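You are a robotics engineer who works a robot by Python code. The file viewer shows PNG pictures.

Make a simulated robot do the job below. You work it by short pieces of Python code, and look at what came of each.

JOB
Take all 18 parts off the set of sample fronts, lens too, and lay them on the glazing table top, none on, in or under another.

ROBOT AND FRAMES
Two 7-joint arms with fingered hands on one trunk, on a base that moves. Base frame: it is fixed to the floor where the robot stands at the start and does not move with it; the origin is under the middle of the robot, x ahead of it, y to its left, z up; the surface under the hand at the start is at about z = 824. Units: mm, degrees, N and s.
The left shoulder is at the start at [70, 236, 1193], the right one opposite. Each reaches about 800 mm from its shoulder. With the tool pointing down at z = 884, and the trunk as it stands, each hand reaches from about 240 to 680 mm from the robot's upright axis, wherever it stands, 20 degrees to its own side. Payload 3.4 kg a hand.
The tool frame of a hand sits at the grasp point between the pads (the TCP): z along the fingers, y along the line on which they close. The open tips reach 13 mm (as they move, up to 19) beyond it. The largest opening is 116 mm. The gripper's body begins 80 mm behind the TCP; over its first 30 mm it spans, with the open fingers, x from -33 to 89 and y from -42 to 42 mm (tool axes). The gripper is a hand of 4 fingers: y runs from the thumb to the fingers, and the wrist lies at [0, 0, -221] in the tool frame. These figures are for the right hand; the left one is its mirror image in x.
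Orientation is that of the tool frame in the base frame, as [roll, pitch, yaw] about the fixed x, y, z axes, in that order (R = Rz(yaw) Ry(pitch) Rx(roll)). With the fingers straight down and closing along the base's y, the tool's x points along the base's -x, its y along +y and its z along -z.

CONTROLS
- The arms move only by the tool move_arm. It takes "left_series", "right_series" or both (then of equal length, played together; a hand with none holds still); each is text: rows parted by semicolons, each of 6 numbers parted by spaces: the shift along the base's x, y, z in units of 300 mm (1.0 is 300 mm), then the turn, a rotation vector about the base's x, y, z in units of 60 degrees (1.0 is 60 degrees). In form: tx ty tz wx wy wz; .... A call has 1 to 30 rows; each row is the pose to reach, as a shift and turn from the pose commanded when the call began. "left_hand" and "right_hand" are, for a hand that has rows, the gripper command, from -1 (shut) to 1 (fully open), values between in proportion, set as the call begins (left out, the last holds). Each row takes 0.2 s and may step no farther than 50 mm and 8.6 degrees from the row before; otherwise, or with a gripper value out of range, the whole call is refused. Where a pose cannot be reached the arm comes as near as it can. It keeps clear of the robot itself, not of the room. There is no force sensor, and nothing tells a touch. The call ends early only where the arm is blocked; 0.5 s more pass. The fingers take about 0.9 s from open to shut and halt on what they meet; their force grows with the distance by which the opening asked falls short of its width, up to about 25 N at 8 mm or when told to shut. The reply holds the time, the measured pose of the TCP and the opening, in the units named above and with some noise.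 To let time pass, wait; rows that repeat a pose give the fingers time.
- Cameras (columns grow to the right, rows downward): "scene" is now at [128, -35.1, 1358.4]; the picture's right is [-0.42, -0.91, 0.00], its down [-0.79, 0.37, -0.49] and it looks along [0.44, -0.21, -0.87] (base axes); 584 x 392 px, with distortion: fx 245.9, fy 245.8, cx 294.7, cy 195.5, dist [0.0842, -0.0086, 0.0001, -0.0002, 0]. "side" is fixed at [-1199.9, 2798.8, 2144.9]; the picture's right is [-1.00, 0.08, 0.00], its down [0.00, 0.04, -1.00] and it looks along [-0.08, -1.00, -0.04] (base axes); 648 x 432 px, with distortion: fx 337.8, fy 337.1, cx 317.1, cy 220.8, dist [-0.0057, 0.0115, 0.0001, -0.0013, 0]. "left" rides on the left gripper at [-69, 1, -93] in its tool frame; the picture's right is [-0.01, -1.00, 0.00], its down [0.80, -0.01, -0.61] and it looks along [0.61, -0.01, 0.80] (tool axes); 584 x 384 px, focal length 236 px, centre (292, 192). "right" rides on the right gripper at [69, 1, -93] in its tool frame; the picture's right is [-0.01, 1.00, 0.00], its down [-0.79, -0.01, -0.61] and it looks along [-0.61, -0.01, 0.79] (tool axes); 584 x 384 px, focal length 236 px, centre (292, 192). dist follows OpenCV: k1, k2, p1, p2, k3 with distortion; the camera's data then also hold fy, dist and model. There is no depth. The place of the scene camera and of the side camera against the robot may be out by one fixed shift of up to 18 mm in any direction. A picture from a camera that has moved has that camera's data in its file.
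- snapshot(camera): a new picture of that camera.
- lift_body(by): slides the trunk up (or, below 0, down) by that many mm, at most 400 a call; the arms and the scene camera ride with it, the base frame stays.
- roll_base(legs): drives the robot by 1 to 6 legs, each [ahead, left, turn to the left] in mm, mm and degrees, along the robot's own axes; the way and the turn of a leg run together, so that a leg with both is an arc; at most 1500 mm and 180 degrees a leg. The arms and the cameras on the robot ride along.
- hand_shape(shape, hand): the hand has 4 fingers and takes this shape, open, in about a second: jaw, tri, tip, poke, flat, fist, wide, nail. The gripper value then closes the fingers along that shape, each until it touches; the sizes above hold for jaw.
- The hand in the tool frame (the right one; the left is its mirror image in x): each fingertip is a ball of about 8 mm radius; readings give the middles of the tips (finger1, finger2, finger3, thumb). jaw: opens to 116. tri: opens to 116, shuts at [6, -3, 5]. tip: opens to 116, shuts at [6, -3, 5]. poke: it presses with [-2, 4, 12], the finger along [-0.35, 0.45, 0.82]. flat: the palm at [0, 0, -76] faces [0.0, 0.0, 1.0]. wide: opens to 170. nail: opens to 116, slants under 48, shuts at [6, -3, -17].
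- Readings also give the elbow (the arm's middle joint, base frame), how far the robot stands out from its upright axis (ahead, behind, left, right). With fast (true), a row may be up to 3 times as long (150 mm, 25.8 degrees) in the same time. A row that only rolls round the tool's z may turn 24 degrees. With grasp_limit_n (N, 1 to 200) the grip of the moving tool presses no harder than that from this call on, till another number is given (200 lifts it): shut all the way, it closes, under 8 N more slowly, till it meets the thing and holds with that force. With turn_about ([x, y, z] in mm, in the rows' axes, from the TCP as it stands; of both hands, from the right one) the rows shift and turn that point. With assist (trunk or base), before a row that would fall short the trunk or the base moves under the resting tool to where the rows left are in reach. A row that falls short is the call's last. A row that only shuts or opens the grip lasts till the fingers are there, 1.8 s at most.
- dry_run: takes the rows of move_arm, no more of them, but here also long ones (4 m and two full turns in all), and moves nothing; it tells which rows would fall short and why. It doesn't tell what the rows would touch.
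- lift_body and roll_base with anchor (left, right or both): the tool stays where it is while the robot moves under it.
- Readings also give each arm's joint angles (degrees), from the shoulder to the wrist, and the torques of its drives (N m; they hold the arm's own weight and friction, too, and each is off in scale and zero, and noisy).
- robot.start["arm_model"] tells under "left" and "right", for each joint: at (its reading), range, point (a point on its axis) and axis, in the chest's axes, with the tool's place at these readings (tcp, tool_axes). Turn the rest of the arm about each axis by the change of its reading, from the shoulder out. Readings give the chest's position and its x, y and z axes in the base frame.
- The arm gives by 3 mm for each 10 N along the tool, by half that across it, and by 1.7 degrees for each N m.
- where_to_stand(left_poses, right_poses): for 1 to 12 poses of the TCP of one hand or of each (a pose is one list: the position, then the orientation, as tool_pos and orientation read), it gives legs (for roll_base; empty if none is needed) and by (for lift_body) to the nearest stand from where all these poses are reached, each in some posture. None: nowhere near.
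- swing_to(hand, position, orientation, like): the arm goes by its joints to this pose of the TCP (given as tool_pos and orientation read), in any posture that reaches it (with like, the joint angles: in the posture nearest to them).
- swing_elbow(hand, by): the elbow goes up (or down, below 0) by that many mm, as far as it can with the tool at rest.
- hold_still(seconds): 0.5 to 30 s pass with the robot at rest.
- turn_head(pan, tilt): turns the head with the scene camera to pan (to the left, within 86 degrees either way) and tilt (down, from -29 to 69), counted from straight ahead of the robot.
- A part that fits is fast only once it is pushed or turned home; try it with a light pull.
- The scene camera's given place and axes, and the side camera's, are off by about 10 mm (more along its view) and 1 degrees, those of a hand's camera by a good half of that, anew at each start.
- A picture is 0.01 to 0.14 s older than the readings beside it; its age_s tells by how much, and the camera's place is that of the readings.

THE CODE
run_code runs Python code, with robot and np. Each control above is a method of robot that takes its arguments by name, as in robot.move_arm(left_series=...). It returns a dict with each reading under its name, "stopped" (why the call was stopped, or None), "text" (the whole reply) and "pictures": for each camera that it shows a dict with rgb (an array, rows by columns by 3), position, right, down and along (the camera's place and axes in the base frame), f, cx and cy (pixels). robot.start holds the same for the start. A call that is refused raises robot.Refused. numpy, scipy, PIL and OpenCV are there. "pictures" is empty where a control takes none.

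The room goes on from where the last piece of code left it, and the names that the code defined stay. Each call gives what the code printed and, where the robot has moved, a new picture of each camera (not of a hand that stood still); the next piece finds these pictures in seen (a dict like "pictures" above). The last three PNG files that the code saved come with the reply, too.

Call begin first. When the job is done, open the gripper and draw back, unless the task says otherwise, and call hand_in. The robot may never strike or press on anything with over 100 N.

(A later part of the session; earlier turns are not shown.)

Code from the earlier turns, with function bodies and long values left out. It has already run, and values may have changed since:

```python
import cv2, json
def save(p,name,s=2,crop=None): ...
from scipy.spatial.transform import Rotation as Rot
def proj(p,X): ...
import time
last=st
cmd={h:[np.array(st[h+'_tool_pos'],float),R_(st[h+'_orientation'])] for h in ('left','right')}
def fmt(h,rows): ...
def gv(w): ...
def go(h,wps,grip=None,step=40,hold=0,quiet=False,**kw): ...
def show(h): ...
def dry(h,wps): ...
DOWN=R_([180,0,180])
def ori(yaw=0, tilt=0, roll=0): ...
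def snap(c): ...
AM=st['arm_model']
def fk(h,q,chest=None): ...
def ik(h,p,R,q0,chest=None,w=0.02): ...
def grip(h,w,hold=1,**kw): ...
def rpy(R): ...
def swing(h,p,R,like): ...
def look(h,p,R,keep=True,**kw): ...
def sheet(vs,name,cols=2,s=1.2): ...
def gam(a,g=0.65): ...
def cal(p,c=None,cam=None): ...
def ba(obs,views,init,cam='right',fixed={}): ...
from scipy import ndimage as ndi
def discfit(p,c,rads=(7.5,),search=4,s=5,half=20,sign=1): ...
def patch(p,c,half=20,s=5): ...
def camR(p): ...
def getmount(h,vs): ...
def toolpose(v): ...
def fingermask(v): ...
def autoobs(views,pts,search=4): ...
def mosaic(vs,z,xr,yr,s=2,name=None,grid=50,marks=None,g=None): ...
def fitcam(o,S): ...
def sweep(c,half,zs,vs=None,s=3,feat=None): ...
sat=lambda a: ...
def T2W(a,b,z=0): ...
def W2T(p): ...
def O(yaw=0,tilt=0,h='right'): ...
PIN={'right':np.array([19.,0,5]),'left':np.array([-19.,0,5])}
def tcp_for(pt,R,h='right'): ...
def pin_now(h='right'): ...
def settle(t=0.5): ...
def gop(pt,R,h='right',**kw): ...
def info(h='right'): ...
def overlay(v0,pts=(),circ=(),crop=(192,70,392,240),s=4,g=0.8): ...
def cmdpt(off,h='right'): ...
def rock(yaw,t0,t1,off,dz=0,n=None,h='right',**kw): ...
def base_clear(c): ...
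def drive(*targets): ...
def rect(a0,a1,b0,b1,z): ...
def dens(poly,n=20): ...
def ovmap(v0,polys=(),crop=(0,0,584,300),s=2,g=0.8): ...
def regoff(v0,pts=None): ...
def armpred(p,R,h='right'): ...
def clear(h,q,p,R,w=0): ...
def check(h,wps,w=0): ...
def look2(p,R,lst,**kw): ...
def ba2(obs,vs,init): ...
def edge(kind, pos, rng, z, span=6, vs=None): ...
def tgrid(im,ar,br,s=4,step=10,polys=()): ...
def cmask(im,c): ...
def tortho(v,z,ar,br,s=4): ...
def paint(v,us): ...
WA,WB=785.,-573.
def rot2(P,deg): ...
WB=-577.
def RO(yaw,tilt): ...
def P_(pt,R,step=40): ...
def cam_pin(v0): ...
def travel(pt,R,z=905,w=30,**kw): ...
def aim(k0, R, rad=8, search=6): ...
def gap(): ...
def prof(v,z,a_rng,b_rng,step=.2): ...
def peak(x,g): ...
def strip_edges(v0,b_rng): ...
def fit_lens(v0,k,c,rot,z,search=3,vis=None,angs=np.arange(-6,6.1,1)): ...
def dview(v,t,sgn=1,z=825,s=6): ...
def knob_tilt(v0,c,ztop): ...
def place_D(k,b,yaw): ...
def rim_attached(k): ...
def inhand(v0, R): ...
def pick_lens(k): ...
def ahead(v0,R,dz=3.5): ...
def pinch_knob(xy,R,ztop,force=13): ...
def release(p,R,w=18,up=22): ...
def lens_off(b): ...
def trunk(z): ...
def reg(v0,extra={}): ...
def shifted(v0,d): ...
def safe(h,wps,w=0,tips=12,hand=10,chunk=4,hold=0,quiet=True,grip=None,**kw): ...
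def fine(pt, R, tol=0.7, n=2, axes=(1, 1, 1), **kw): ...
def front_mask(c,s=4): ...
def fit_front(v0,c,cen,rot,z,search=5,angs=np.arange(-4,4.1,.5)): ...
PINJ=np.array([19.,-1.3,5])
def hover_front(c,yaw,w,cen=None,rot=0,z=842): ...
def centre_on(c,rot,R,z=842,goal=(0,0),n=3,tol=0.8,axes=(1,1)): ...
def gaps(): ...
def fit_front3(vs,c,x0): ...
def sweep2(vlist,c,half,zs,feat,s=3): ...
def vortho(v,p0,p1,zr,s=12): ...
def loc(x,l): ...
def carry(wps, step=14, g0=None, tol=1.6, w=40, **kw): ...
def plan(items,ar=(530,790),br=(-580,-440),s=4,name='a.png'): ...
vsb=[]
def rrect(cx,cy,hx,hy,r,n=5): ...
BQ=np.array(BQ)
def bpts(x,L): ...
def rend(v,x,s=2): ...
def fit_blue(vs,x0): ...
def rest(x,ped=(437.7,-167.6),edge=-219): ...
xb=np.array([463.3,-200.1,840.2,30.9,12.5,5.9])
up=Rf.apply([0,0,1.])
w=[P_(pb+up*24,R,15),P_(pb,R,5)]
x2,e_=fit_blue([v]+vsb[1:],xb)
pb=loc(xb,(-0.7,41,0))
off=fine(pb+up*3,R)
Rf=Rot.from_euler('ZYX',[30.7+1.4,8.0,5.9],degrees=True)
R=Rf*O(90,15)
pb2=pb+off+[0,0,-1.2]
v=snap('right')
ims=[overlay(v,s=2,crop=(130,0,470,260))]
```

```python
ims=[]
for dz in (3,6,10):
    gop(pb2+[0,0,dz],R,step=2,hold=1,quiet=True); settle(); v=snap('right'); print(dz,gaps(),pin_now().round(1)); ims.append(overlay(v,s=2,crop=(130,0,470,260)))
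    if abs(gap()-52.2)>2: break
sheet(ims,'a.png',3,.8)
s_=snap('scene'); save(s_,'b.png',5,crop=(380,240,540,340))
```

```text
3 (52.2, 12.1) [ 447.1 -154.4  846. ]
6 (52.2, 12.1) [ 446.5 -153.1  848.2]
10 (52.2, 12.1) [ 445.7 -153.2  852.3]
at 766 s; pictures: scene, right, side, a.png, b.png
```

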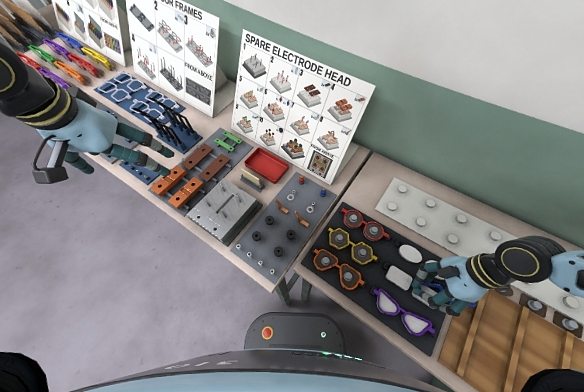

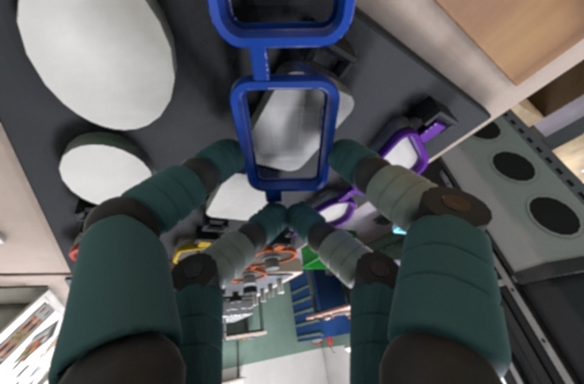

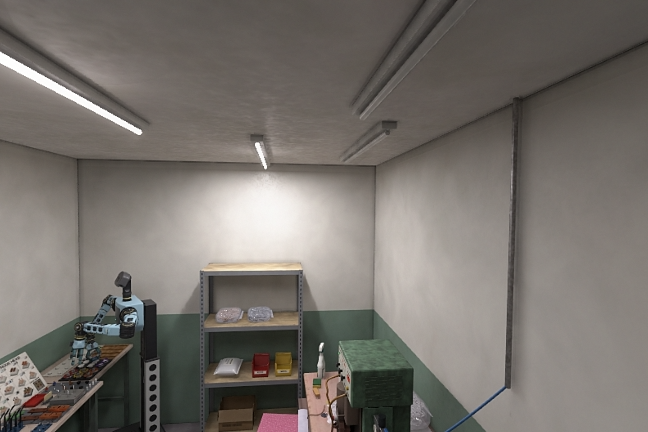

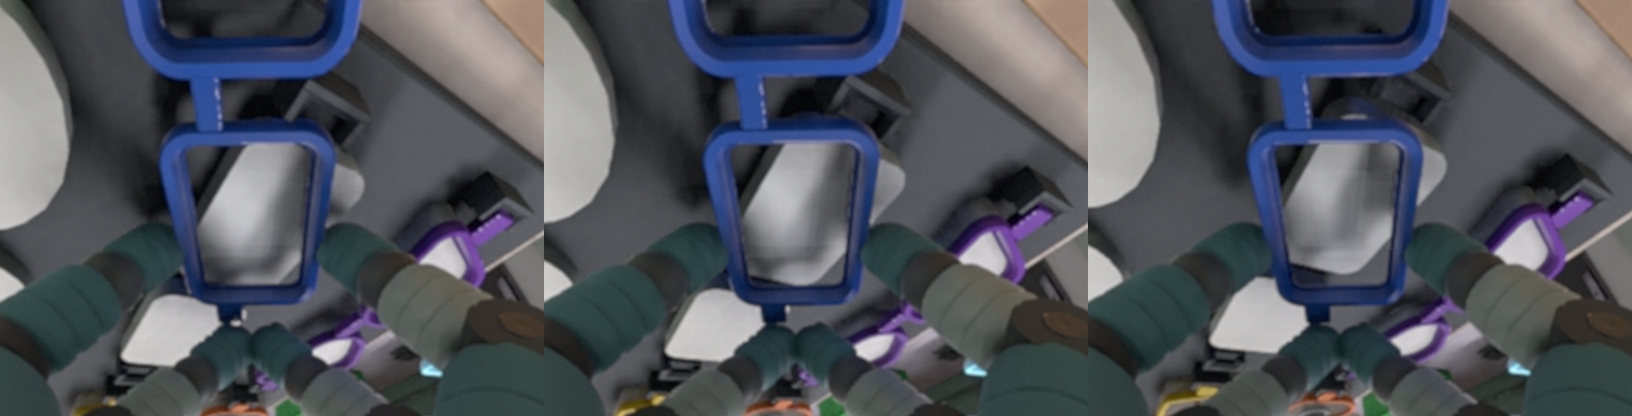

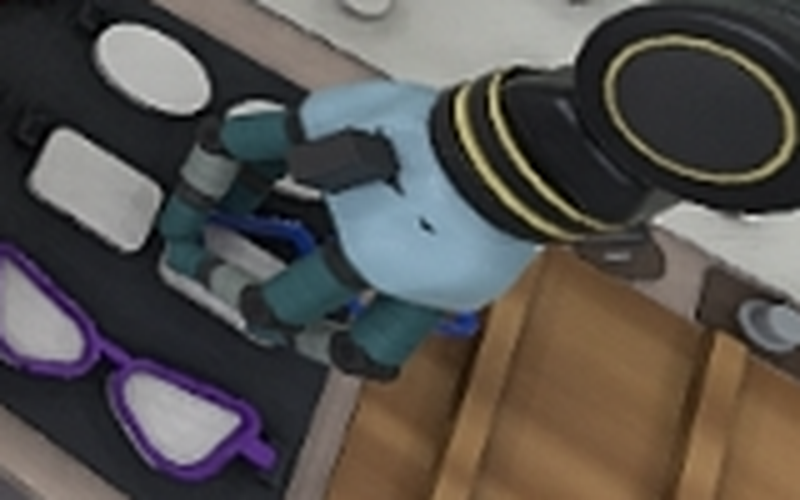

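```python
def blue_in_hand(v,Rl):
    cp=cam_pin(v); tp,tR=toolpose(v); Rf=tR*Rl.inv(); e=Rf.as_euler('ZYX',degrees=True); e[0]-=1.4; c=cp-Rf.apply([0,41,1]); x0=np.r_[W2T(c),c[2],e]
    x,er=fit_blue([v],x0); Rx=Rot.from_euler('ZYX',x[3:]+[1.4,0,0],degrees=True)
    print('blue',x.round(1),'pin in its frame',Rx.inv().apply(cp-T2W(*x[:3])).round(1),'hand',(Rx.inv()*tR*DOWN.inv()).as_euler('ZYX',degrees=True).round(1),round(er,2)); return x
Rl=O(90,15)
x=blue_in_hand(v,Rl)
gop(pb2+[0,0,16],R,step=3,quiet=True); R=RO(115,14); gop(pb2+[0,0,18],R,step=3,hold=2,quiet=True); settle(); v=snap('right'); print(gaps()); x=blue_in_hand(v,Rl)
save(overlay(v,s=2,crop=(130,0,470,260)),'a.png',1)
```

```text
blue [ 461.4 -197.9  847.3   31.9   13.1    7.1] pin in its frame [ 0.3 40.4  2.2] hand [ 90.6 -13.7  -5. ] 0.25
(52.2, 12.1)
blue [ 458.4 -201.2  857.4   25.3    4.9    0.9] pin in its frame [ 0.3 40.2  2.4] hand [ 90.5 -13.   -4.7] 0.26
at 769 s; pictures: scene, right, side, a.png
```

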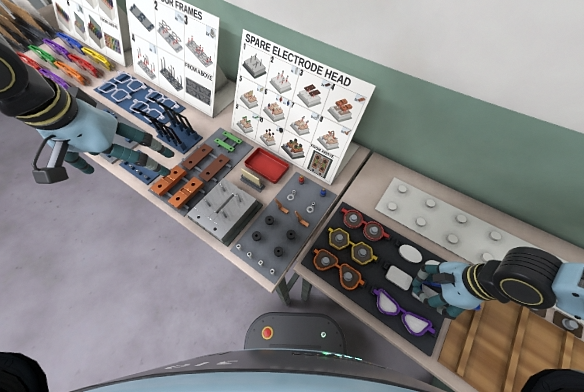

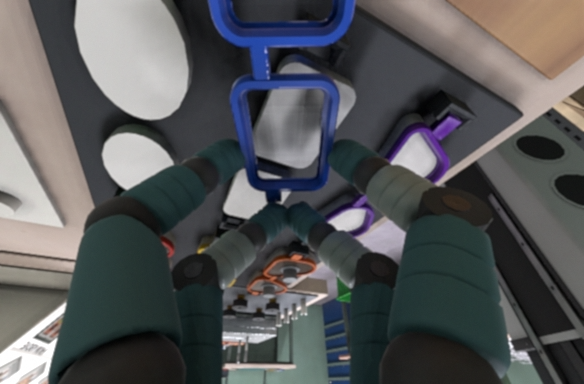

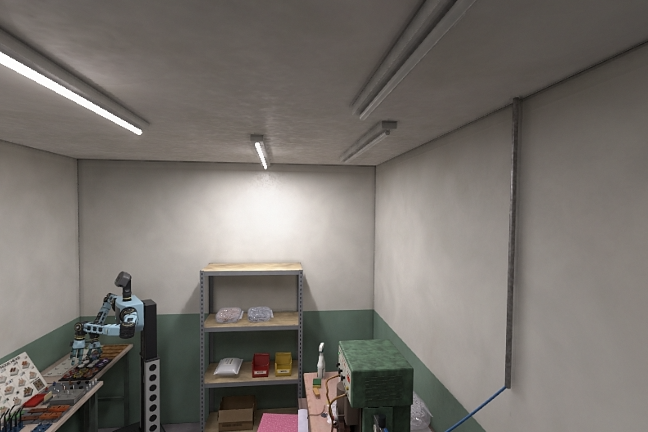

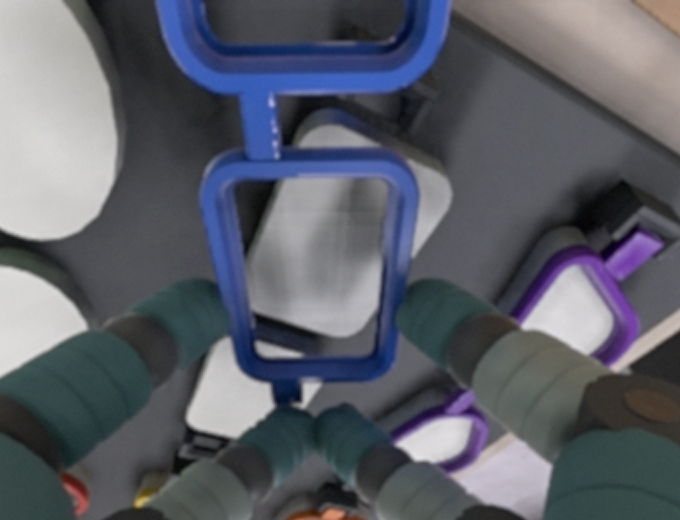

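```python
phi=-12
Rn=Rot.from_euler('z',phi+1.4,degrees=True)*Rot.from_euler('y',-4.7,degrees=True)*O(90,13)
pc=np.array([503,-312])+rot2(np.array([[0,40.]]),phi)[0]
carry([(455,-200,859,RO(105,13)),(pc[0],pc[1],851,Rn)],step=10,tol=2)
gop(T2W(pc[0],pc[1],847),Rn,step=3,hold=2,quiet=True); settle(); v=snap('right'); x=blue_in_hand(v,Rl); info()
save(ovmap(v,crop=(0,0,584,300)),'a.png',1)
```

```text
(455, -200, 859) [52.2 12.1] [8, 96, -68, 125, 61, -29, -121]
(np.float64(511.3164676327104), np.float64(-272.8740959706478), 851) [52.2 12.1] [9, 101, -74, 115, 56, -15, -95]
blue [ 504.1 -311.8  842.2  -11.4    0.     2.4] pin in its frame [ 0.6 40.   2.1] hand [ 90.1 -10.3  -4.5] 0.2
pin [ 519.3 -259.1  845.8] w 25.1 tips [[18.2, 26.5, 3.5], [-18.6, 6.3, 4.3], [-18.9, -5.8, 4.2], [18.9, -25.7, 3.3]] q [10.0, 100.0, -74.0, 115.0, 56.0, -15.0, -95.0] elb [417.0, -401.2, 1342.6] out [439.0, 263.0, 568.0, 569.0]
at 774 s; pictures: scene, right, side, a.png
```

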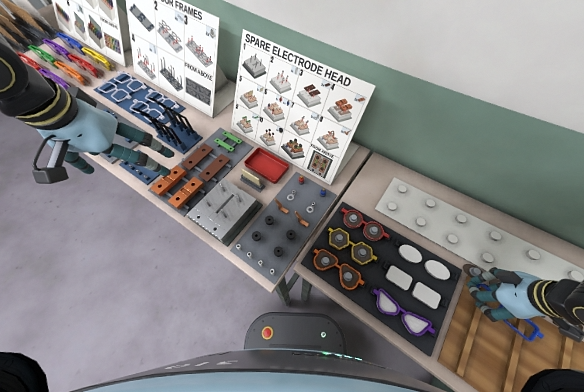

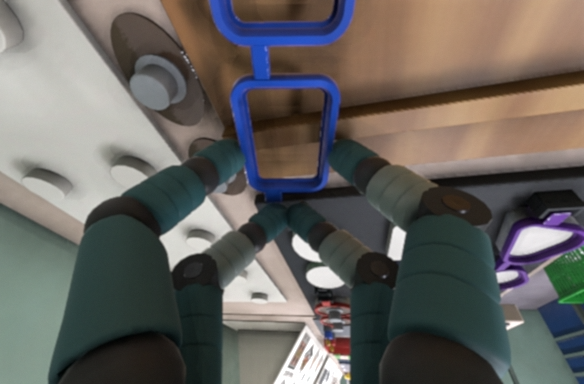

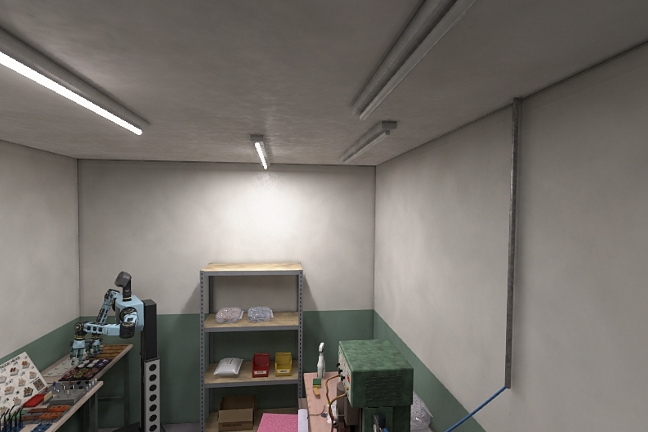

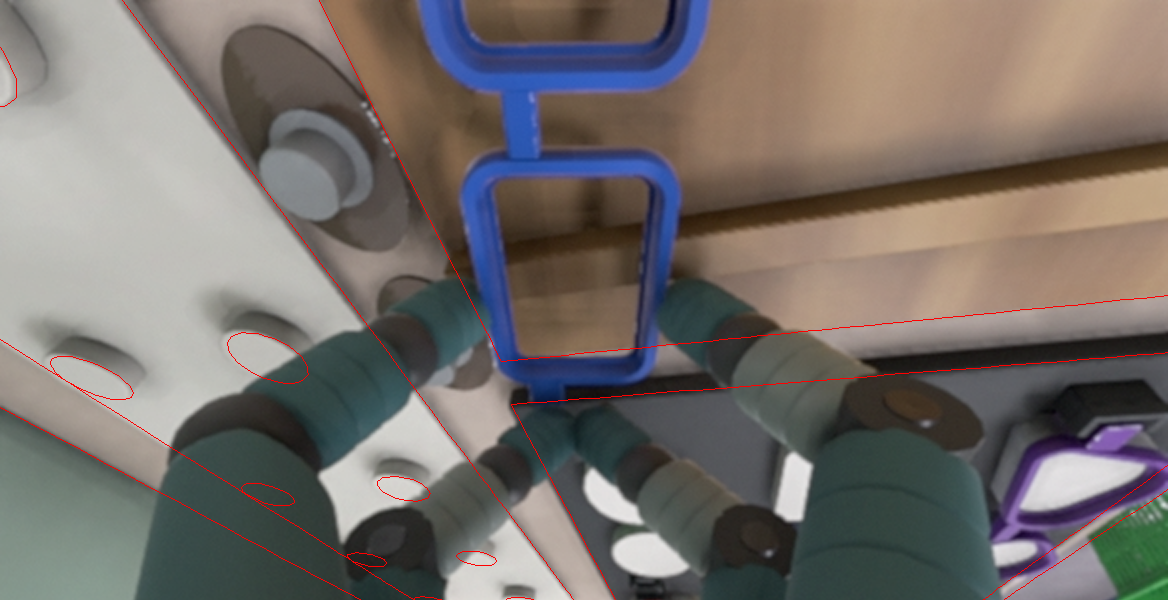

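```python
Rn=Rot.from_euler('z',phi+1.4,degrees=True)*Rot.from_euler('y',-2,degrees=True)*O(90,13)
p=T2W(pc[0],pc[1],843.5); gop(p,Rn,step=2,hold=2,quiet=True); settle(); info()
grip('right',50,hold=4); gop(p+[0,0,6],Rn,step=3,quiet=True); gop(p+[0,0,40],Rn,step=10,quiet=True)
travel(T2W(520,-312,890),RO(40,5),z=885,w=50); settle(); v=snap('right'); x,er=fit_blue([v],[503,-312,835,-12,0,0]); print(x.round(1),er); info()
save(tgrid(gam(tortho(cal(v),835,(430,580),(-400,-220),4),.8),(430,580),(-400,-220),4,10),'a.png',1.2)
```

```text
pin [ 518.9 -260.8  844.5] w 24.5 tips [[18.2, 26.5, 3.5], [-18.6, 6.3, 4.3], [-18.9, -5.8, 4.2], [18.2, -25.3, 4.1]] q [6.0, 99.0, -70.0, 112.0, 72.0, -15.0, -110.0] elb [421.6, -398.5, 1341.6] out [439.0, 263.0, 568.0, 568.0]
[ 504.4 -311.8  837.1  -12.1    6.8   -0. ] 0.19487026327227236
pin [ 527.4 -297.8  888.6] w 50.1 tips [[19.2, 33.3, 4.9], [-19.0, 34.1, 4.5], [-19.3, -32.4, 5.1], [18.9, -33.1, 4.0]] q [13.0, 107.0, -72.0, 115.0, 79.0, -26.0, -78.0] elb [409.0, -402.7, 1381.2] out [439.0, 263.0, 568.0, 567.0]
at 783 s; pictures: scene, right, side, a.png
```

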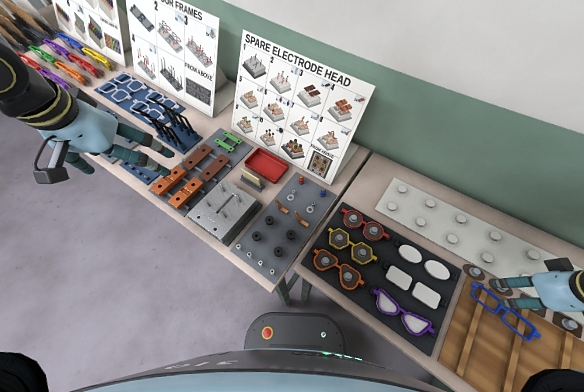

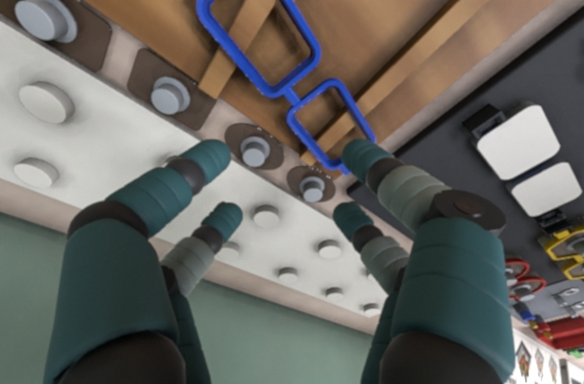

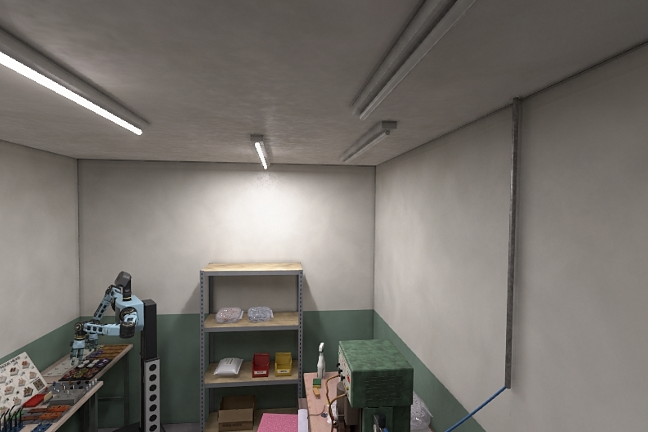

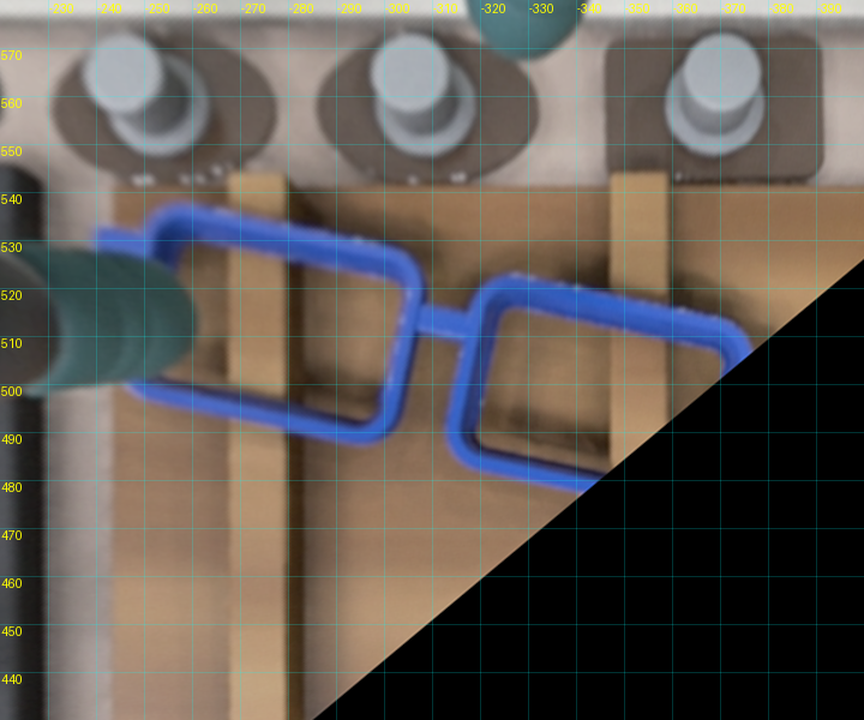

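```python
def chest_at(z,base=None):
    c=np.array(last['chest position'],float); C=np.array(last['chest axes']).T
    if base is not None:
        x,y,hd=last['robot x, y, heading']; Rz=Rot.from_euler('z',base[2]-hd,degrees=True).as_matrix(); c=np.r_[base[:2],0]+Rz@(c-[x,y,0]); C=Rz@C
    c[2]=z; return c,C
RG=np.array(AM['right']['range'])
def follow(q,wps,ch,w=20):
    m={}; em=0; qs=[]; p,Rr=wps[0][:2]
    for wp in wps:
        dv=(wp[1]*Rr.inv()).as_rotvec(); n=int(max(1,np.ceil(np.linalg.norm(wp[0]-p)/50),np.ceil(np.degrees(np.linalg.norm(dv))/12)))
        for i in range(1,n+1):
            pp=p+(wp[0]-p)*i/n; RR=Rot.from_rotvec(dv*i/n)*Rr; q,e=ik('right',pp,RR,q,ch,w=.05); em=max(em,e); _,_,pts=fk('right',q,ch)
            wc=lambda X,r: min(WA-W2T(X)[0],W2T(X)[1]-WB)-r
            for k,x in (('elb',wc(pts[3],70)),('wri',wc(pts[5],62)),('elbz',pts[3][2]-930),('lim',np.minimum(q-RG[:,0],RG[:,1]-q).min()),('q6',abs(q[5]))): m[k]=min(m.get(k,1e9),x)
        qs.append(q.round().astype(int).tolist()); p,Rr=wp[:2]
    return {k:round(float(x)) for k,x in m.items()},round(float(em),1),qs
PIN['right']=PINJ
t0=time.time()
for tp in (25,38):
  W=[P_(T2W(505,-312,834),RO(-12,tp)),P_(T2W(505,-312,860),RO(-12,tp)),P_(T2W(570,-440,860),RO(-55,tp)),P_(T2W(621,-539,850),RO(-90,40)),P_(T2W(621,-539,831),RO(-90,40))]
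  for z in (1240,1300,1360):
    ch=chest_at(z)
    for q0 in ([20,105,-80,120,120,40,-100],[20,105,-80,120,-60,-40,80],[0,90,-50,120,-60,-40,80]):
        q,e=ik('right',*W[0][:2],np.array(q0,float),ch,w=.02); m,em,qs=follow(q,W,ch); print(tp,z,m,em,qs[0],qs[-1])
print(time.time()-t0)
```

```text
25 1240 {'elb': 198, 'wri': 101, 'elbz': 346, 'lim': 0, 'q6': 4} 1.0 [-43, 131, -44, 133, 164, 40, -90] [-66, 124, -29, 78, 103, -28, 46]
25 1240 {'elb': 121, 'wri': 101, 'elbz': 340, 'lim': 7, 'q6': 18} 0.1 [-8, 117, -65, 133, 0, -37, 54] [-47, 107, -25, 78, 79, -45, 46]
25 1240 {'elb': 153, 'wri': 101, 'elbz': 348, 'lim': 4, 'q6': 6} 0.3 [-25, 122, -54, 133, -7, -37, 69] [-62, 120, -27, 78, 96, -32, 47]
25 1300 {'elb': 115, 'wri': 100, 'elbz': 356, 'lim': 0, 'q6': 4} 23.6 [-66, 128, -27, 123, 164, 45, -85] [-66, 96, 0, 74, 67, -45, 48]
25 1300 {'elb': 94, 'wri': 101, 'elbz': 315, 'lim': 16, 'q6': 31} 0.1 [5, 101, -78, 123, 0, -40, 45] [10, 83, -64, 66, 59, -56, 40]
25 1300 {'elb': 100, 'wri': 101, 'elbz': 301, 'lim': 16, 'q6': 24} 0.1 [-21, 104, -55, 123, -3, -40, 54] [-16, 79, -30, 66, 53, -60, 37]
25 1360 {'elb': 100, 'wri': 56, 'elbz': 283, 'lim': 0, 'q6': 2} 64.1 [68, 88, -147, 110, 164, 40, -121] [-6, 60, -22, 48, 35, -60, 27]
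25 1360 {'elb': 92, 'wri': 101, 'elbz': 320, 'lim': 27, 'q6': 32} 0.1 [13, 89, -88, 111, -4, -40, 46] [21, 70, -79, 48, 61, -50, 38]
25 1360 {'elb': 96, 'wri': 101, 'elbz': 308, 'lim': 27, 'q6': 31} 0.1 [-12, 89, -63, 111, -4, -40, 46] [7, 68, -53, 48, 51, -54, 34]
38 1240 {'elb': 93, 'wri': 101, 'elbz': 346, 'lim': 0, 'q6': 1} 18.5 [8, 109, -85, 136, 164, 56, -123] [-66, 124, -29, 78, 103, -28, 46]
38 1240 {'elb': 93, 'wri': 101, 'elbz': 310, 'lim': 3, 'q6': 49} 0.0 [8, 109, -85, 136, -16, -56, 57] [15, 95, -68, 78, 64, -58, 41]
38 1240 {'elb': 104, 'wri': 101, 'elbz': 318, 'lim': 3, 'q6': 43} 0.1 [-15, 111, -66, 136, -17, -58, 65] [-12, 97, -45, 78, 67, -56, 42]
38 1300 {'elb': 90, 'wri': 90, 'elbz': 356, 'lim': 0, 'q6': 3} 42.1 [10, 96, -89, 124, 161, 58, -123] [-66, 96, 0, 74, 67, -45, 48]
38 1300 {'elb': 89, 'wri': 101, 'elbz': 319, 'lim': 14, 'q6': 50} 0.0 [10, 96, -89, 124, -19, -57, 57] [21, 84, -76, 66, 61, -55, 41]
38 1300 {'elb': 98, 'wri': 101, 'elbz': 311, 'lim': 14, 'q6': 48} 0.1 [-15, 96, -65, 124, -19, -58, 60] [0, 82, -51, 66, 57, -57, 40]
38 1360 {'elb': 92, 'wri': 64, 'elbz': 283, 'lim': 0, 'q6': 7} 67.1 [10, 84, -91, 111, 159, 57, -120] [-6, 60, -22, 48, 35, -60, 27]
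38 1360 {'elb': 95, 'wri': 101, 'elbz': 320, 'lim': 27, 'q6': 49} 0.1 [10, 84, -91, 111, -21, -57, 59] [21, 70, -78, 48, 61, -50, 38]
38 1360 {'elb': 94, 'wri': 101, 'elbz': 307, 'lim': 27, 'q6': 49} 0.1 [-14, 83, -65, 111, -21, -56, 57] [7, 67, -52, 48, 51, -54, 34]
20.401306867599487
at 783 s; pictures: none, as the robot has not moved
```

```python
R=RO(-12,40)
W=[(cmd['right'][0],cmd['right'][1]),P_(T2W(510,-330,885),RO(0,0)),P_(T2W(505,-335,880),RO(-30,15)),P_(T2W(505,-320,875),RO(-25,35)),P_(T2W(503,-312,865),R)]
m,em,qs=follow(np.array(last['right_joint angles']),W,None); print(m,em,qs)
assert m['lim']>5 and em<1 and m['q6']>8
safe('right',W[1:],w=30,hold=1,grip=gv(27)); settle(); info(); v=snap('right'); x,er=fit_blue([v],[505,-312,835,-12,0,0]); print(x.round(1),er); print(fit_front(v,'b',(505,-312),-12,835))
save(overlay(v,s=2,crop=(0,0,584,300),pts=[loc([505,-312,835,-12,0,0],(0,s*21)) for s in (1,-1)]),'a.png',1)
```

```text
{'elb': 81, 'wri': 186, 'elbz': 392, 'lim': 16, 'q6': 27} 0.1 [[13, 107, -71, 115, 78, -27, -77], [14, 106, -73, 111, 85, -31, -46], [27, 107, -90, 121, 37, -34, 26], [28, 99, -100, 128, -3, -58, 54], [25, 96, -104, 126, -21, -60, 57]]
pin [ 510.2 -298.4  864.8] w 27.9 tips [[18.8, 22.0, 4.1], [-18.6, 20.9, 4.1], [-19.0, -21.4, 3.9], [18.9, -22.4, 4.1]] q [22.0, 96.0, -102.0, 126.0, -21.0, -60.0, 57.0] elb [413.7, -407.8, 1323.6] out [440.0, 263.0, 568.0, 575.0]
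[ 5.047e+02 -3.111e+02  8.368e+02 -1.200e+01  8.000e-01  1.000e-01] 0.1288802825182393
(0.96, array([ 508. , -311.5]), -13.5)
at 789 s; pictures: scene, right, side, a.png
```

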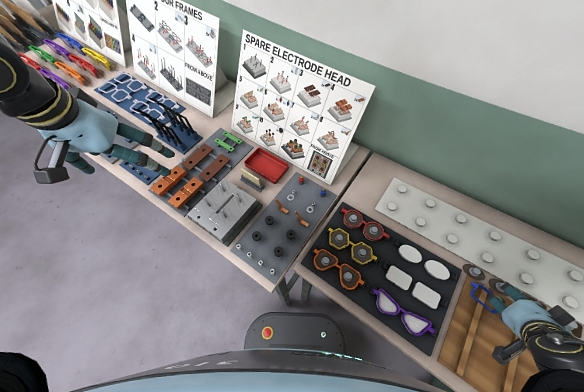

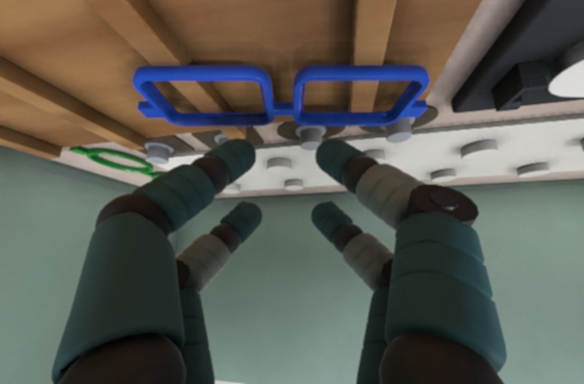

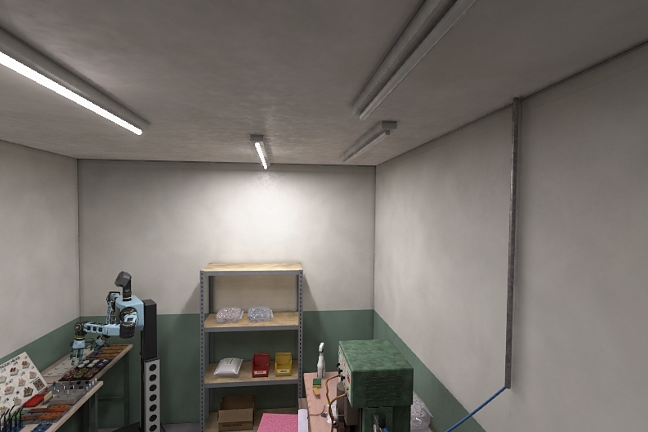

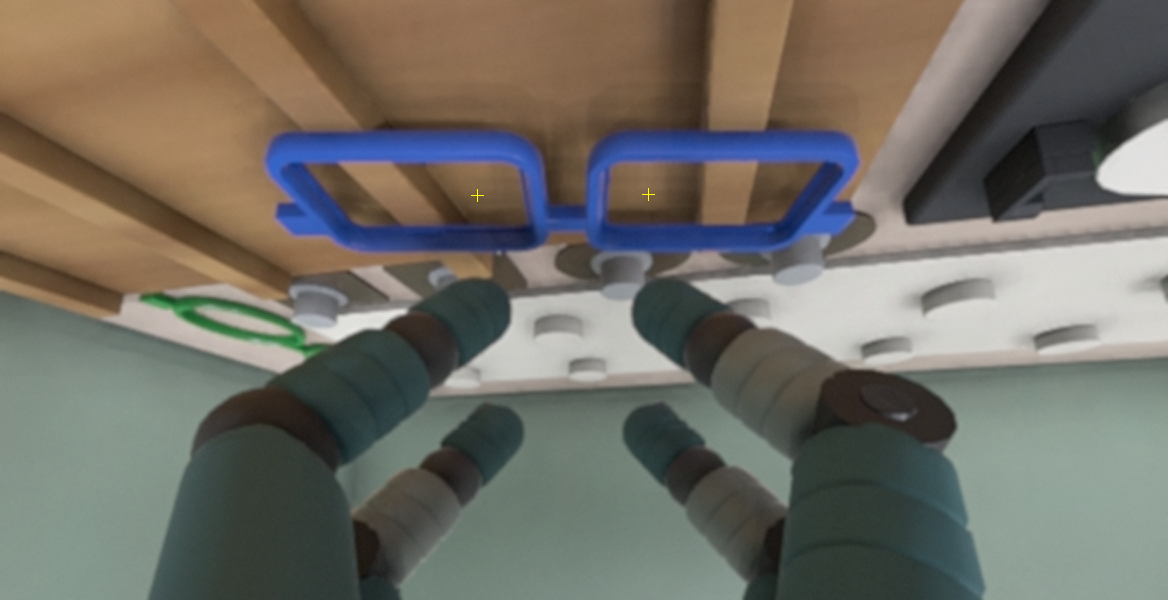

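```python
xb=np.array([504.7,-311.1,836.8,-12,0,0]); pb=loc(xb,(2.2,0)); pb[2]=835.6
gop(pb+[0,0,16],R,step=6,hold=1,quiet=True,grip=gv(24)); settle(); v=snap('right'); x,er=fit_blue([v],xb); print(x.round(1),er,W2T(cam_pin(v)),cam_pin(v)[2]); 
off=loc(np.r_[x[:4],0,0],(2.2,0,-1.2))+[0,0,16]-cam_pin(v); print(off)
ims=[overlay(v,s=2,crop=(110,20,470,260))]
pq=pb+np.clip(off,-2,2)
gop(pq+[0,0,6],R,step=4,quiet=True); gop(pq,R,step=2,hold=2,quiet=True); settle(); v=snap('right'); x,er=fit_blue([v],xb); print(x.round(1),er,W2T(cam_pin(v)),cam_pin(v)[2]); info()
ims.append(overlay(v,s=2,crop=(110,20,470,260))); sheet(ims,'a.png',2,1.1)
```

```text
[ 5.048e+02 -3.111e+02  8.358e+02 -1.230e+01  7.000e-01 -1.000e-01] 0.16506030160702342 [ 508.38405855 -309.89463611] 852.5823905908761
[-1.43968774 -1.75082509 -1.94925105]
[ 5.210e+02 -3.165e+02  8.301e+02 -1.190e+01 -3.400e+00  4.000e-01] 0.3208615098118735 [ 506.29462369 -313.03699313] 834.404491698195
pin [ 513.3 -300.3  833. ] w 24.4 tips [[18.3, 19.5, 4.5], [-18.4, 19.9, 4.9], [-18.4, -20.1, 4.8], [18.2, -19.9, 5.1]] q [21.0, 90.0, -102.0, 119.0, -22.0, -60.0, 60.0] elb [418.7, -398.3, 1297.1] out [440.0, 263.0, 568.0, 572.0]
at 793 s; pictures: scene, right, side, a.png
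```

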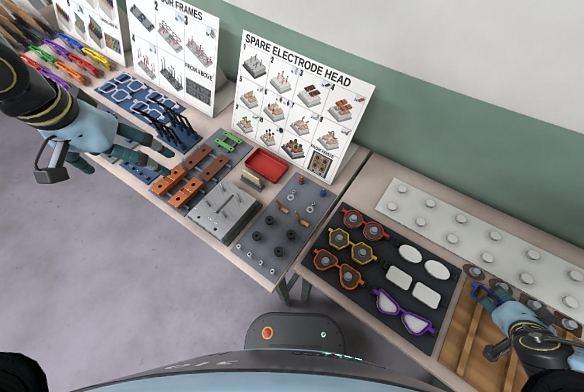

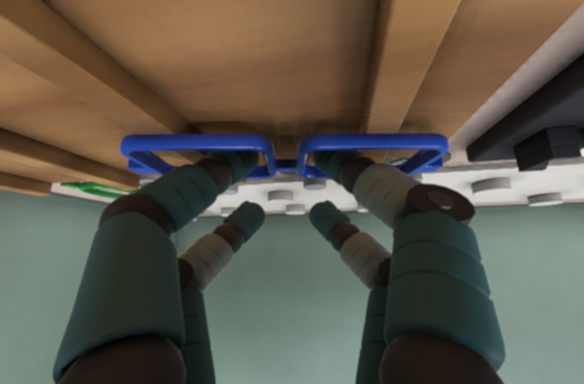

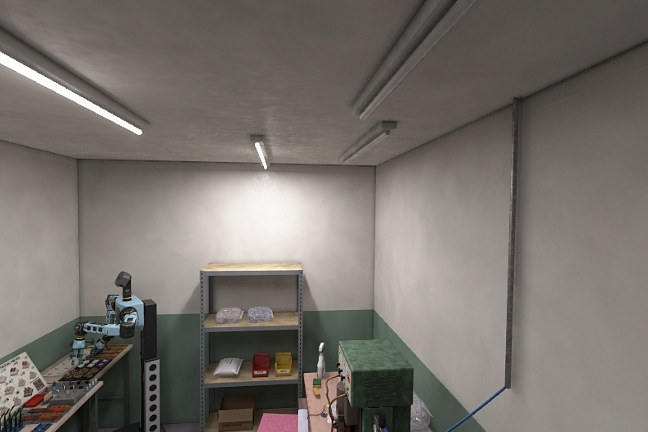

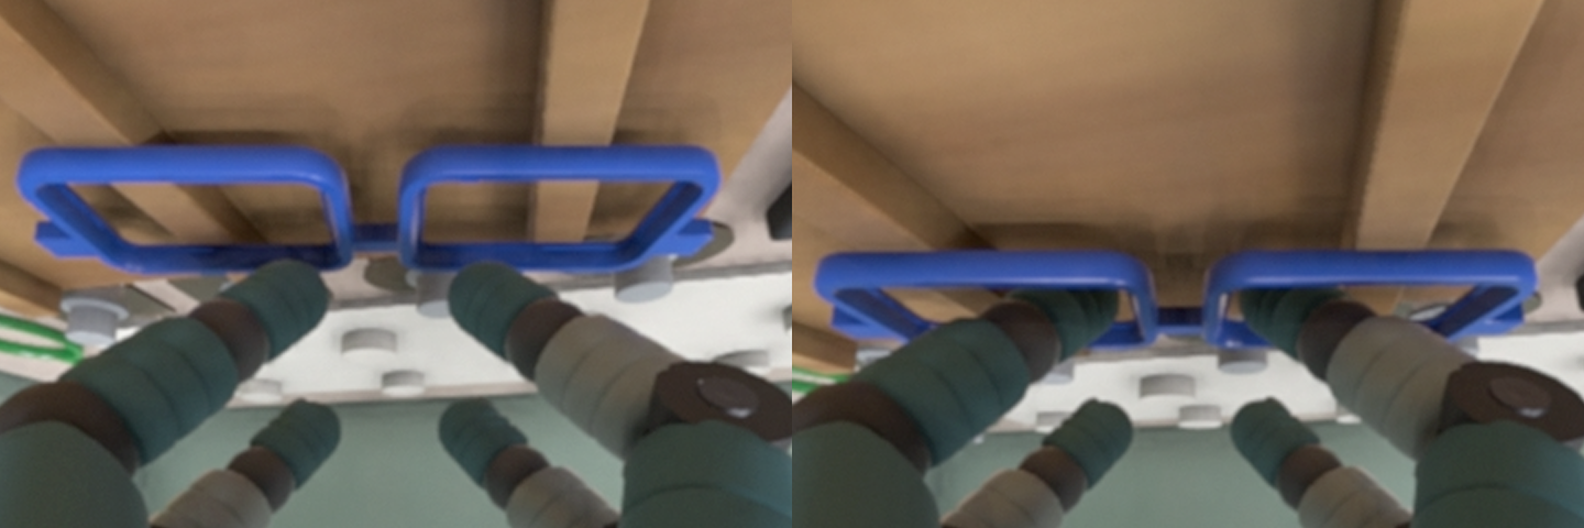

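```python
pq=pq+[0,0,1.4]; gop(pq,R,hold=2,quiet=True); grip('right',0,hold=4,grasp_limit_n=9); settle(); info(); print(gaps())
ims=[overlay(snap('right'),s=2,crop=(110,60,470,240))]
for dz in (4,10,18):
    gop(pq+[0,0,dz],R,step=3,hold=1,quiet=True); settle(); v=snap('right'); print(dz,gaps(),pin_now().round(1)); ims.append(overlay(v,s=2,crop=(110,60,470,240)))
sheet(ims,'a.png',2,1.1)
```

```text
pin [ 514.2 -300.4  834.1] w 8.2 tips [[19.5, 16.0, 3.8], [-18.7, 4.8, 4.1], [-19.3, -6.6, 4.3], [18.4, -13.2, 3.7]] q [21.0, 90.0, -102.0, 119.0, -22.0, -60.0, 60.0] elb [417.3, -402.2, 1295.6] out [439.0, 263.0, 568.0, 572.0]
(29.2, 11.4)
4 (29.2, 11.4) [ 514.3 -300.4  838.9]
10 (29.2, 11.4) [ 512.6 -298.8  845.3]
18 (28.7, 11.4) [ 514.  -298.7  852.6]
at 800 s; pictures: scene, right, side, a.png
```

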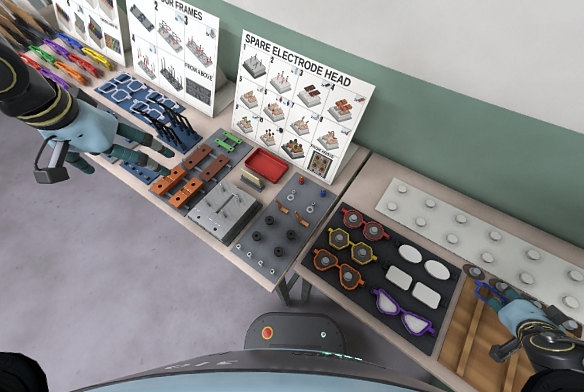

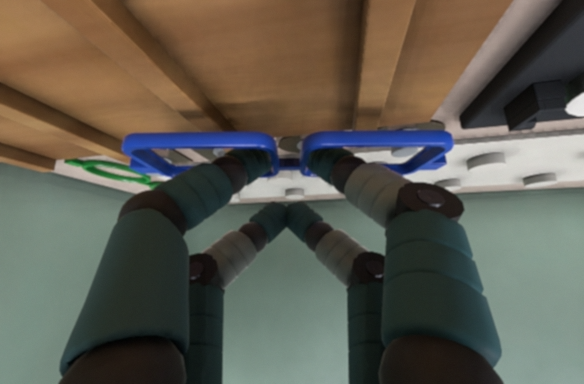

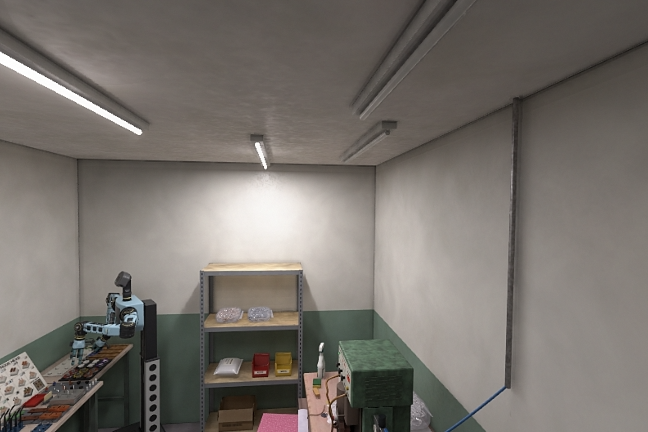

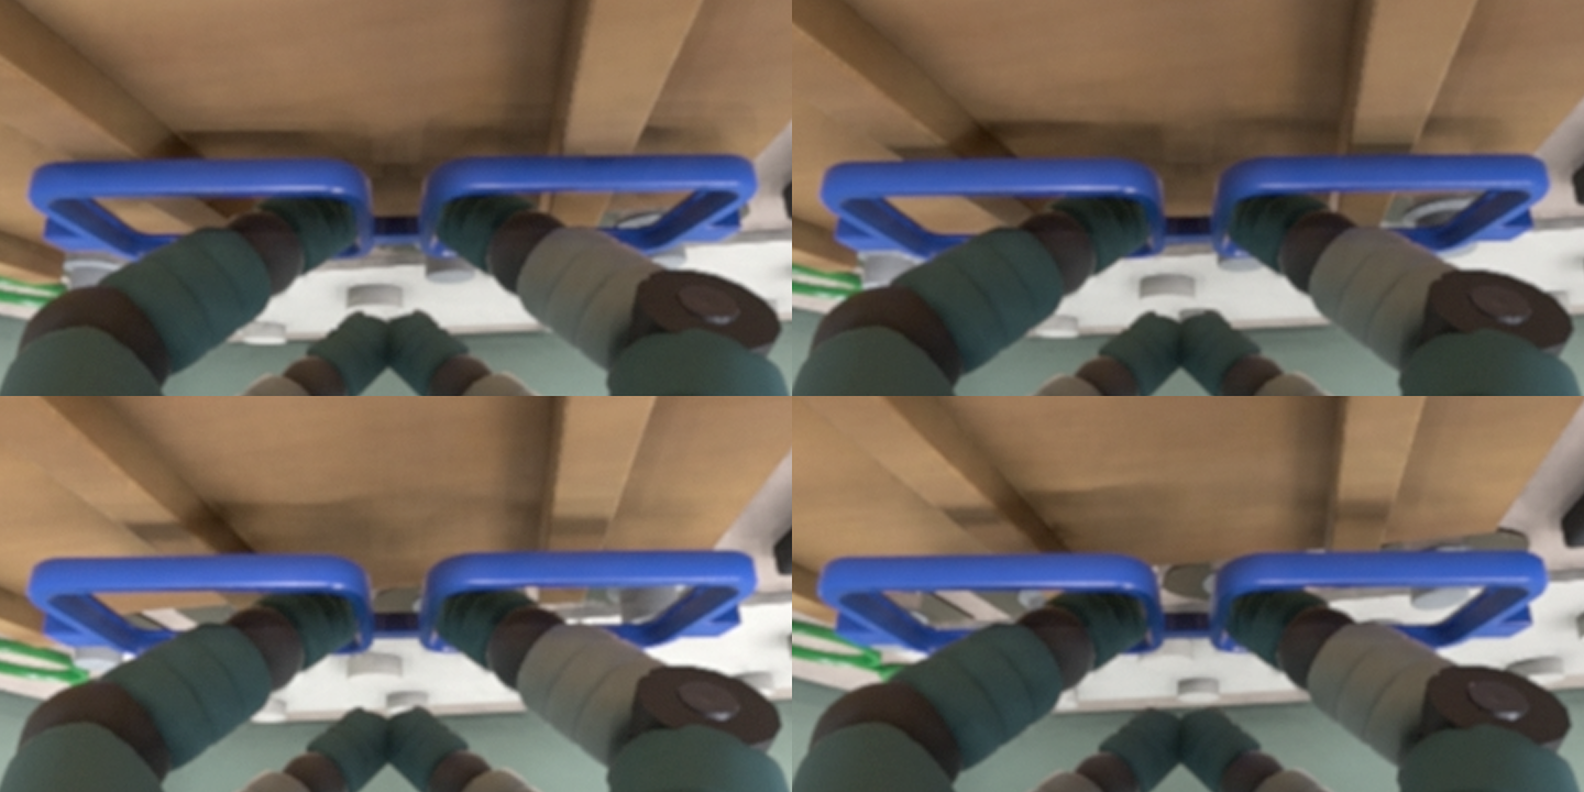

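```python
carry([(506,-313,860,RO(-12,40)),(570,-440,858,RO(-55,41)),(622.5,-525,853,RO(-90,44))],step=14,w=20,tips=8)
R=RO(-90,44); gop(T2W(622.5,-525,853),R,hold=2,quiet=True); settle(); v=snap('right'); info(); print(W2T(cam_pin(v)))
def front_ends(v0,c):
    # lateral middle of the held front (tool y, mm from the pinch), from its two outer ends
    v=cal(v0); m=cmask(v['rgb'],c); lab_,n=ndi.label(m); tp,tR=toolpose(v0); cp=cam_pin(v0); u0=proj(v,cp)
    m=m.copy(); m[:int(u0[1])-45]=0; m[int(u0[1])+35:]=0; m=ndi.binary_opening(m,iterations=2); ys,xs=np.nonzero(m)
    return xs.min(),xs.max(),u0.round(1)
print(front_ends(v,'b'))
xe=[622.5,-522.8,854.5,-90,-4,0]
m=rend(cal(v),np.r_[W2T(cam_pin(v))+[0,2.2],cam_pin(v)[2]+1.5,-90,-4,0]); im=cv2.resize(gam(v['rgb'],.7),None,fx=2.5,fy=2.5,interpolation=cv2.INTER_CUBIC); cs,_=cv2.findContours((cv2.resize(m,None,fx=2.5,fy=2.5)>.5).astype(np.uint8),cv2.RETR_LIST,1); cv2.drawContours(im,cs,-1,(255,255,0),1); save(im[:700],'a.png',1)
```

```text
(506, -313, 860) [28.7 11.4] [21, 95, -101, 124, -21, -59, 58]
(570, -440, 858) [28.7 11.4] [26, 95, -93, 105, 20, -54, 61]
(622.5, -525, 853) [28.7 11.4] [31, 82, -86, 68, 56, -59, 47]
pin [ 636.  -510.2  852.3] w 8.1 tips [[19.4, 15.5, 3.9], [-18.7, 4.8, 4.1], [-19.3, -6.6, 4.3], [18.4, -13.2, 3.7]] q [31.0, 82.0, -86.0, 68.0, 56.0, -59.0, 47.0] elb [439.6, -375.6, 1269.4] out [439.0, 263.0, 568.0, 761.0]
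[ 623.26165755 -524.72858926]
(np.int64(121), np.int64(453), array([284.8, 156.5]))
at 808 s; pictures: scene, right, side, a.png
```

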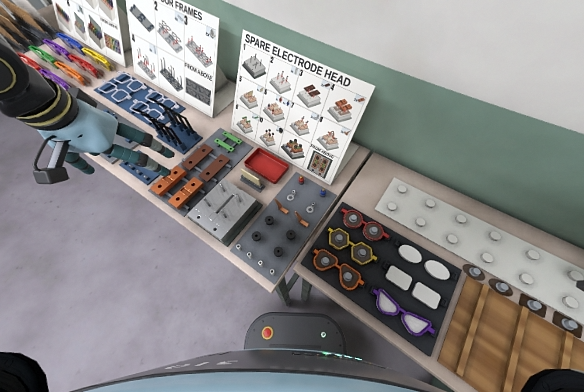

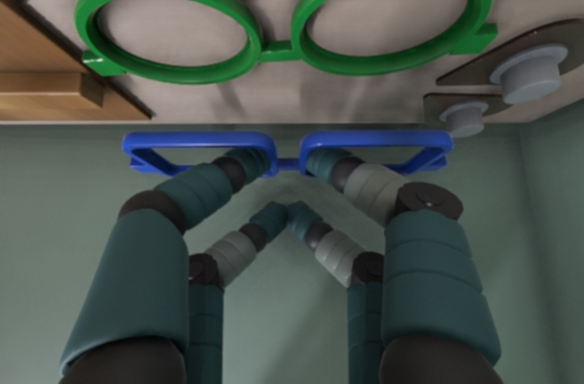

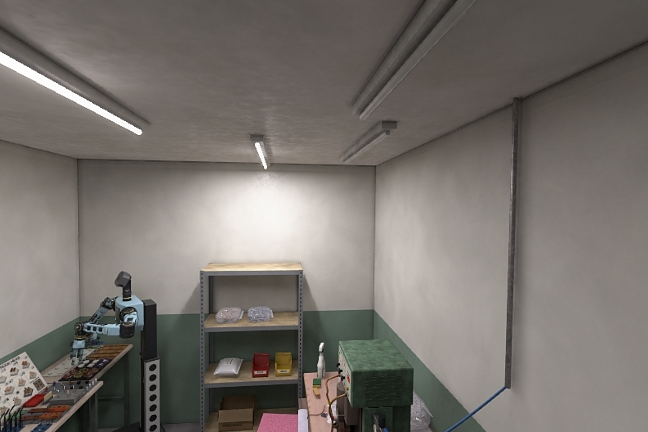

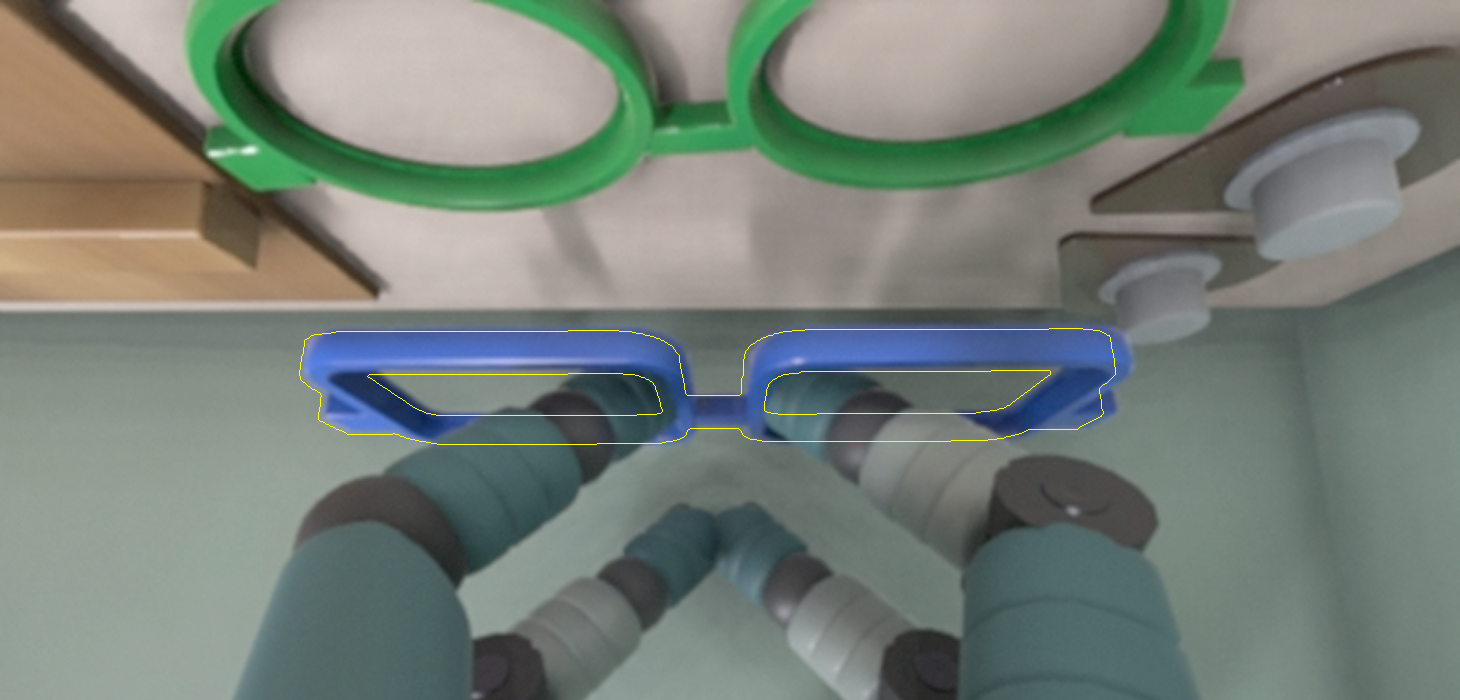

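```python
R=RO(-90,45)
print(check('right',[P_(T2W(621,-540.5,842),R)],0))
carry([(621,-538,846,R)],step=5,w=0,tips=0); gop(T2W(621,-540.3,840),R,step=3,hold=2,quiet=True); settle(); v=snap('right'); cp=cam_pin(v); print(W2T(cp),cp[2],gaps()); info()
t=W2T(cp)+[1.1,2.2]; polys=[rot2(q,-90)+t for q in BQ]
i1=tgrid(gam(tortho(cal(v),824.3,(535,735),(-570,-490),5),.8),(535,735),(-570,-490),5,10,polys=polys)
i2=tgrid(gam(tortho(cal(v),826.6,(535,735),(-570,-490),5),.8),(535,735),(-570,-490),5,10,polys=polys)
sheet([i1,i2],'a.png',2,1); save(gam(v['rgb'],.7),'b.png',2)
```

```text
({'elbow': 124, 'wrist': 101, 'tips': 1, 'hand': 22, 'elbz': 325, 'camz': 29}, 0.0, [29.0, 79.0, -87.0, 63.0, 57.0, -57.0, 46.0])
(621, -538, 846) [29.2 11.4] [30, 80, -87, 65, 56, -58, 47]
[ 621.13742759 -538.72583484] 840.5480351634423 (27.5, 11.4)
pin [ 634.4 -523.2  840.1] w 6.6 tips [[19.9, 13.8, 3.7], [-18.7, 4.8, 4.1], [-19.3, -6.6, 4.3], [17.9, -13.7, 4.8]] q [29.0, 79.0, -87.0, 63.0, 56.0, -57.0, 46.0] elb [441.3, -369.9, 1250.9] out [440.0, 263.0, 568.0, 771.0]
at 811 s; pictures: scene, right, side, a.png, b.png
```

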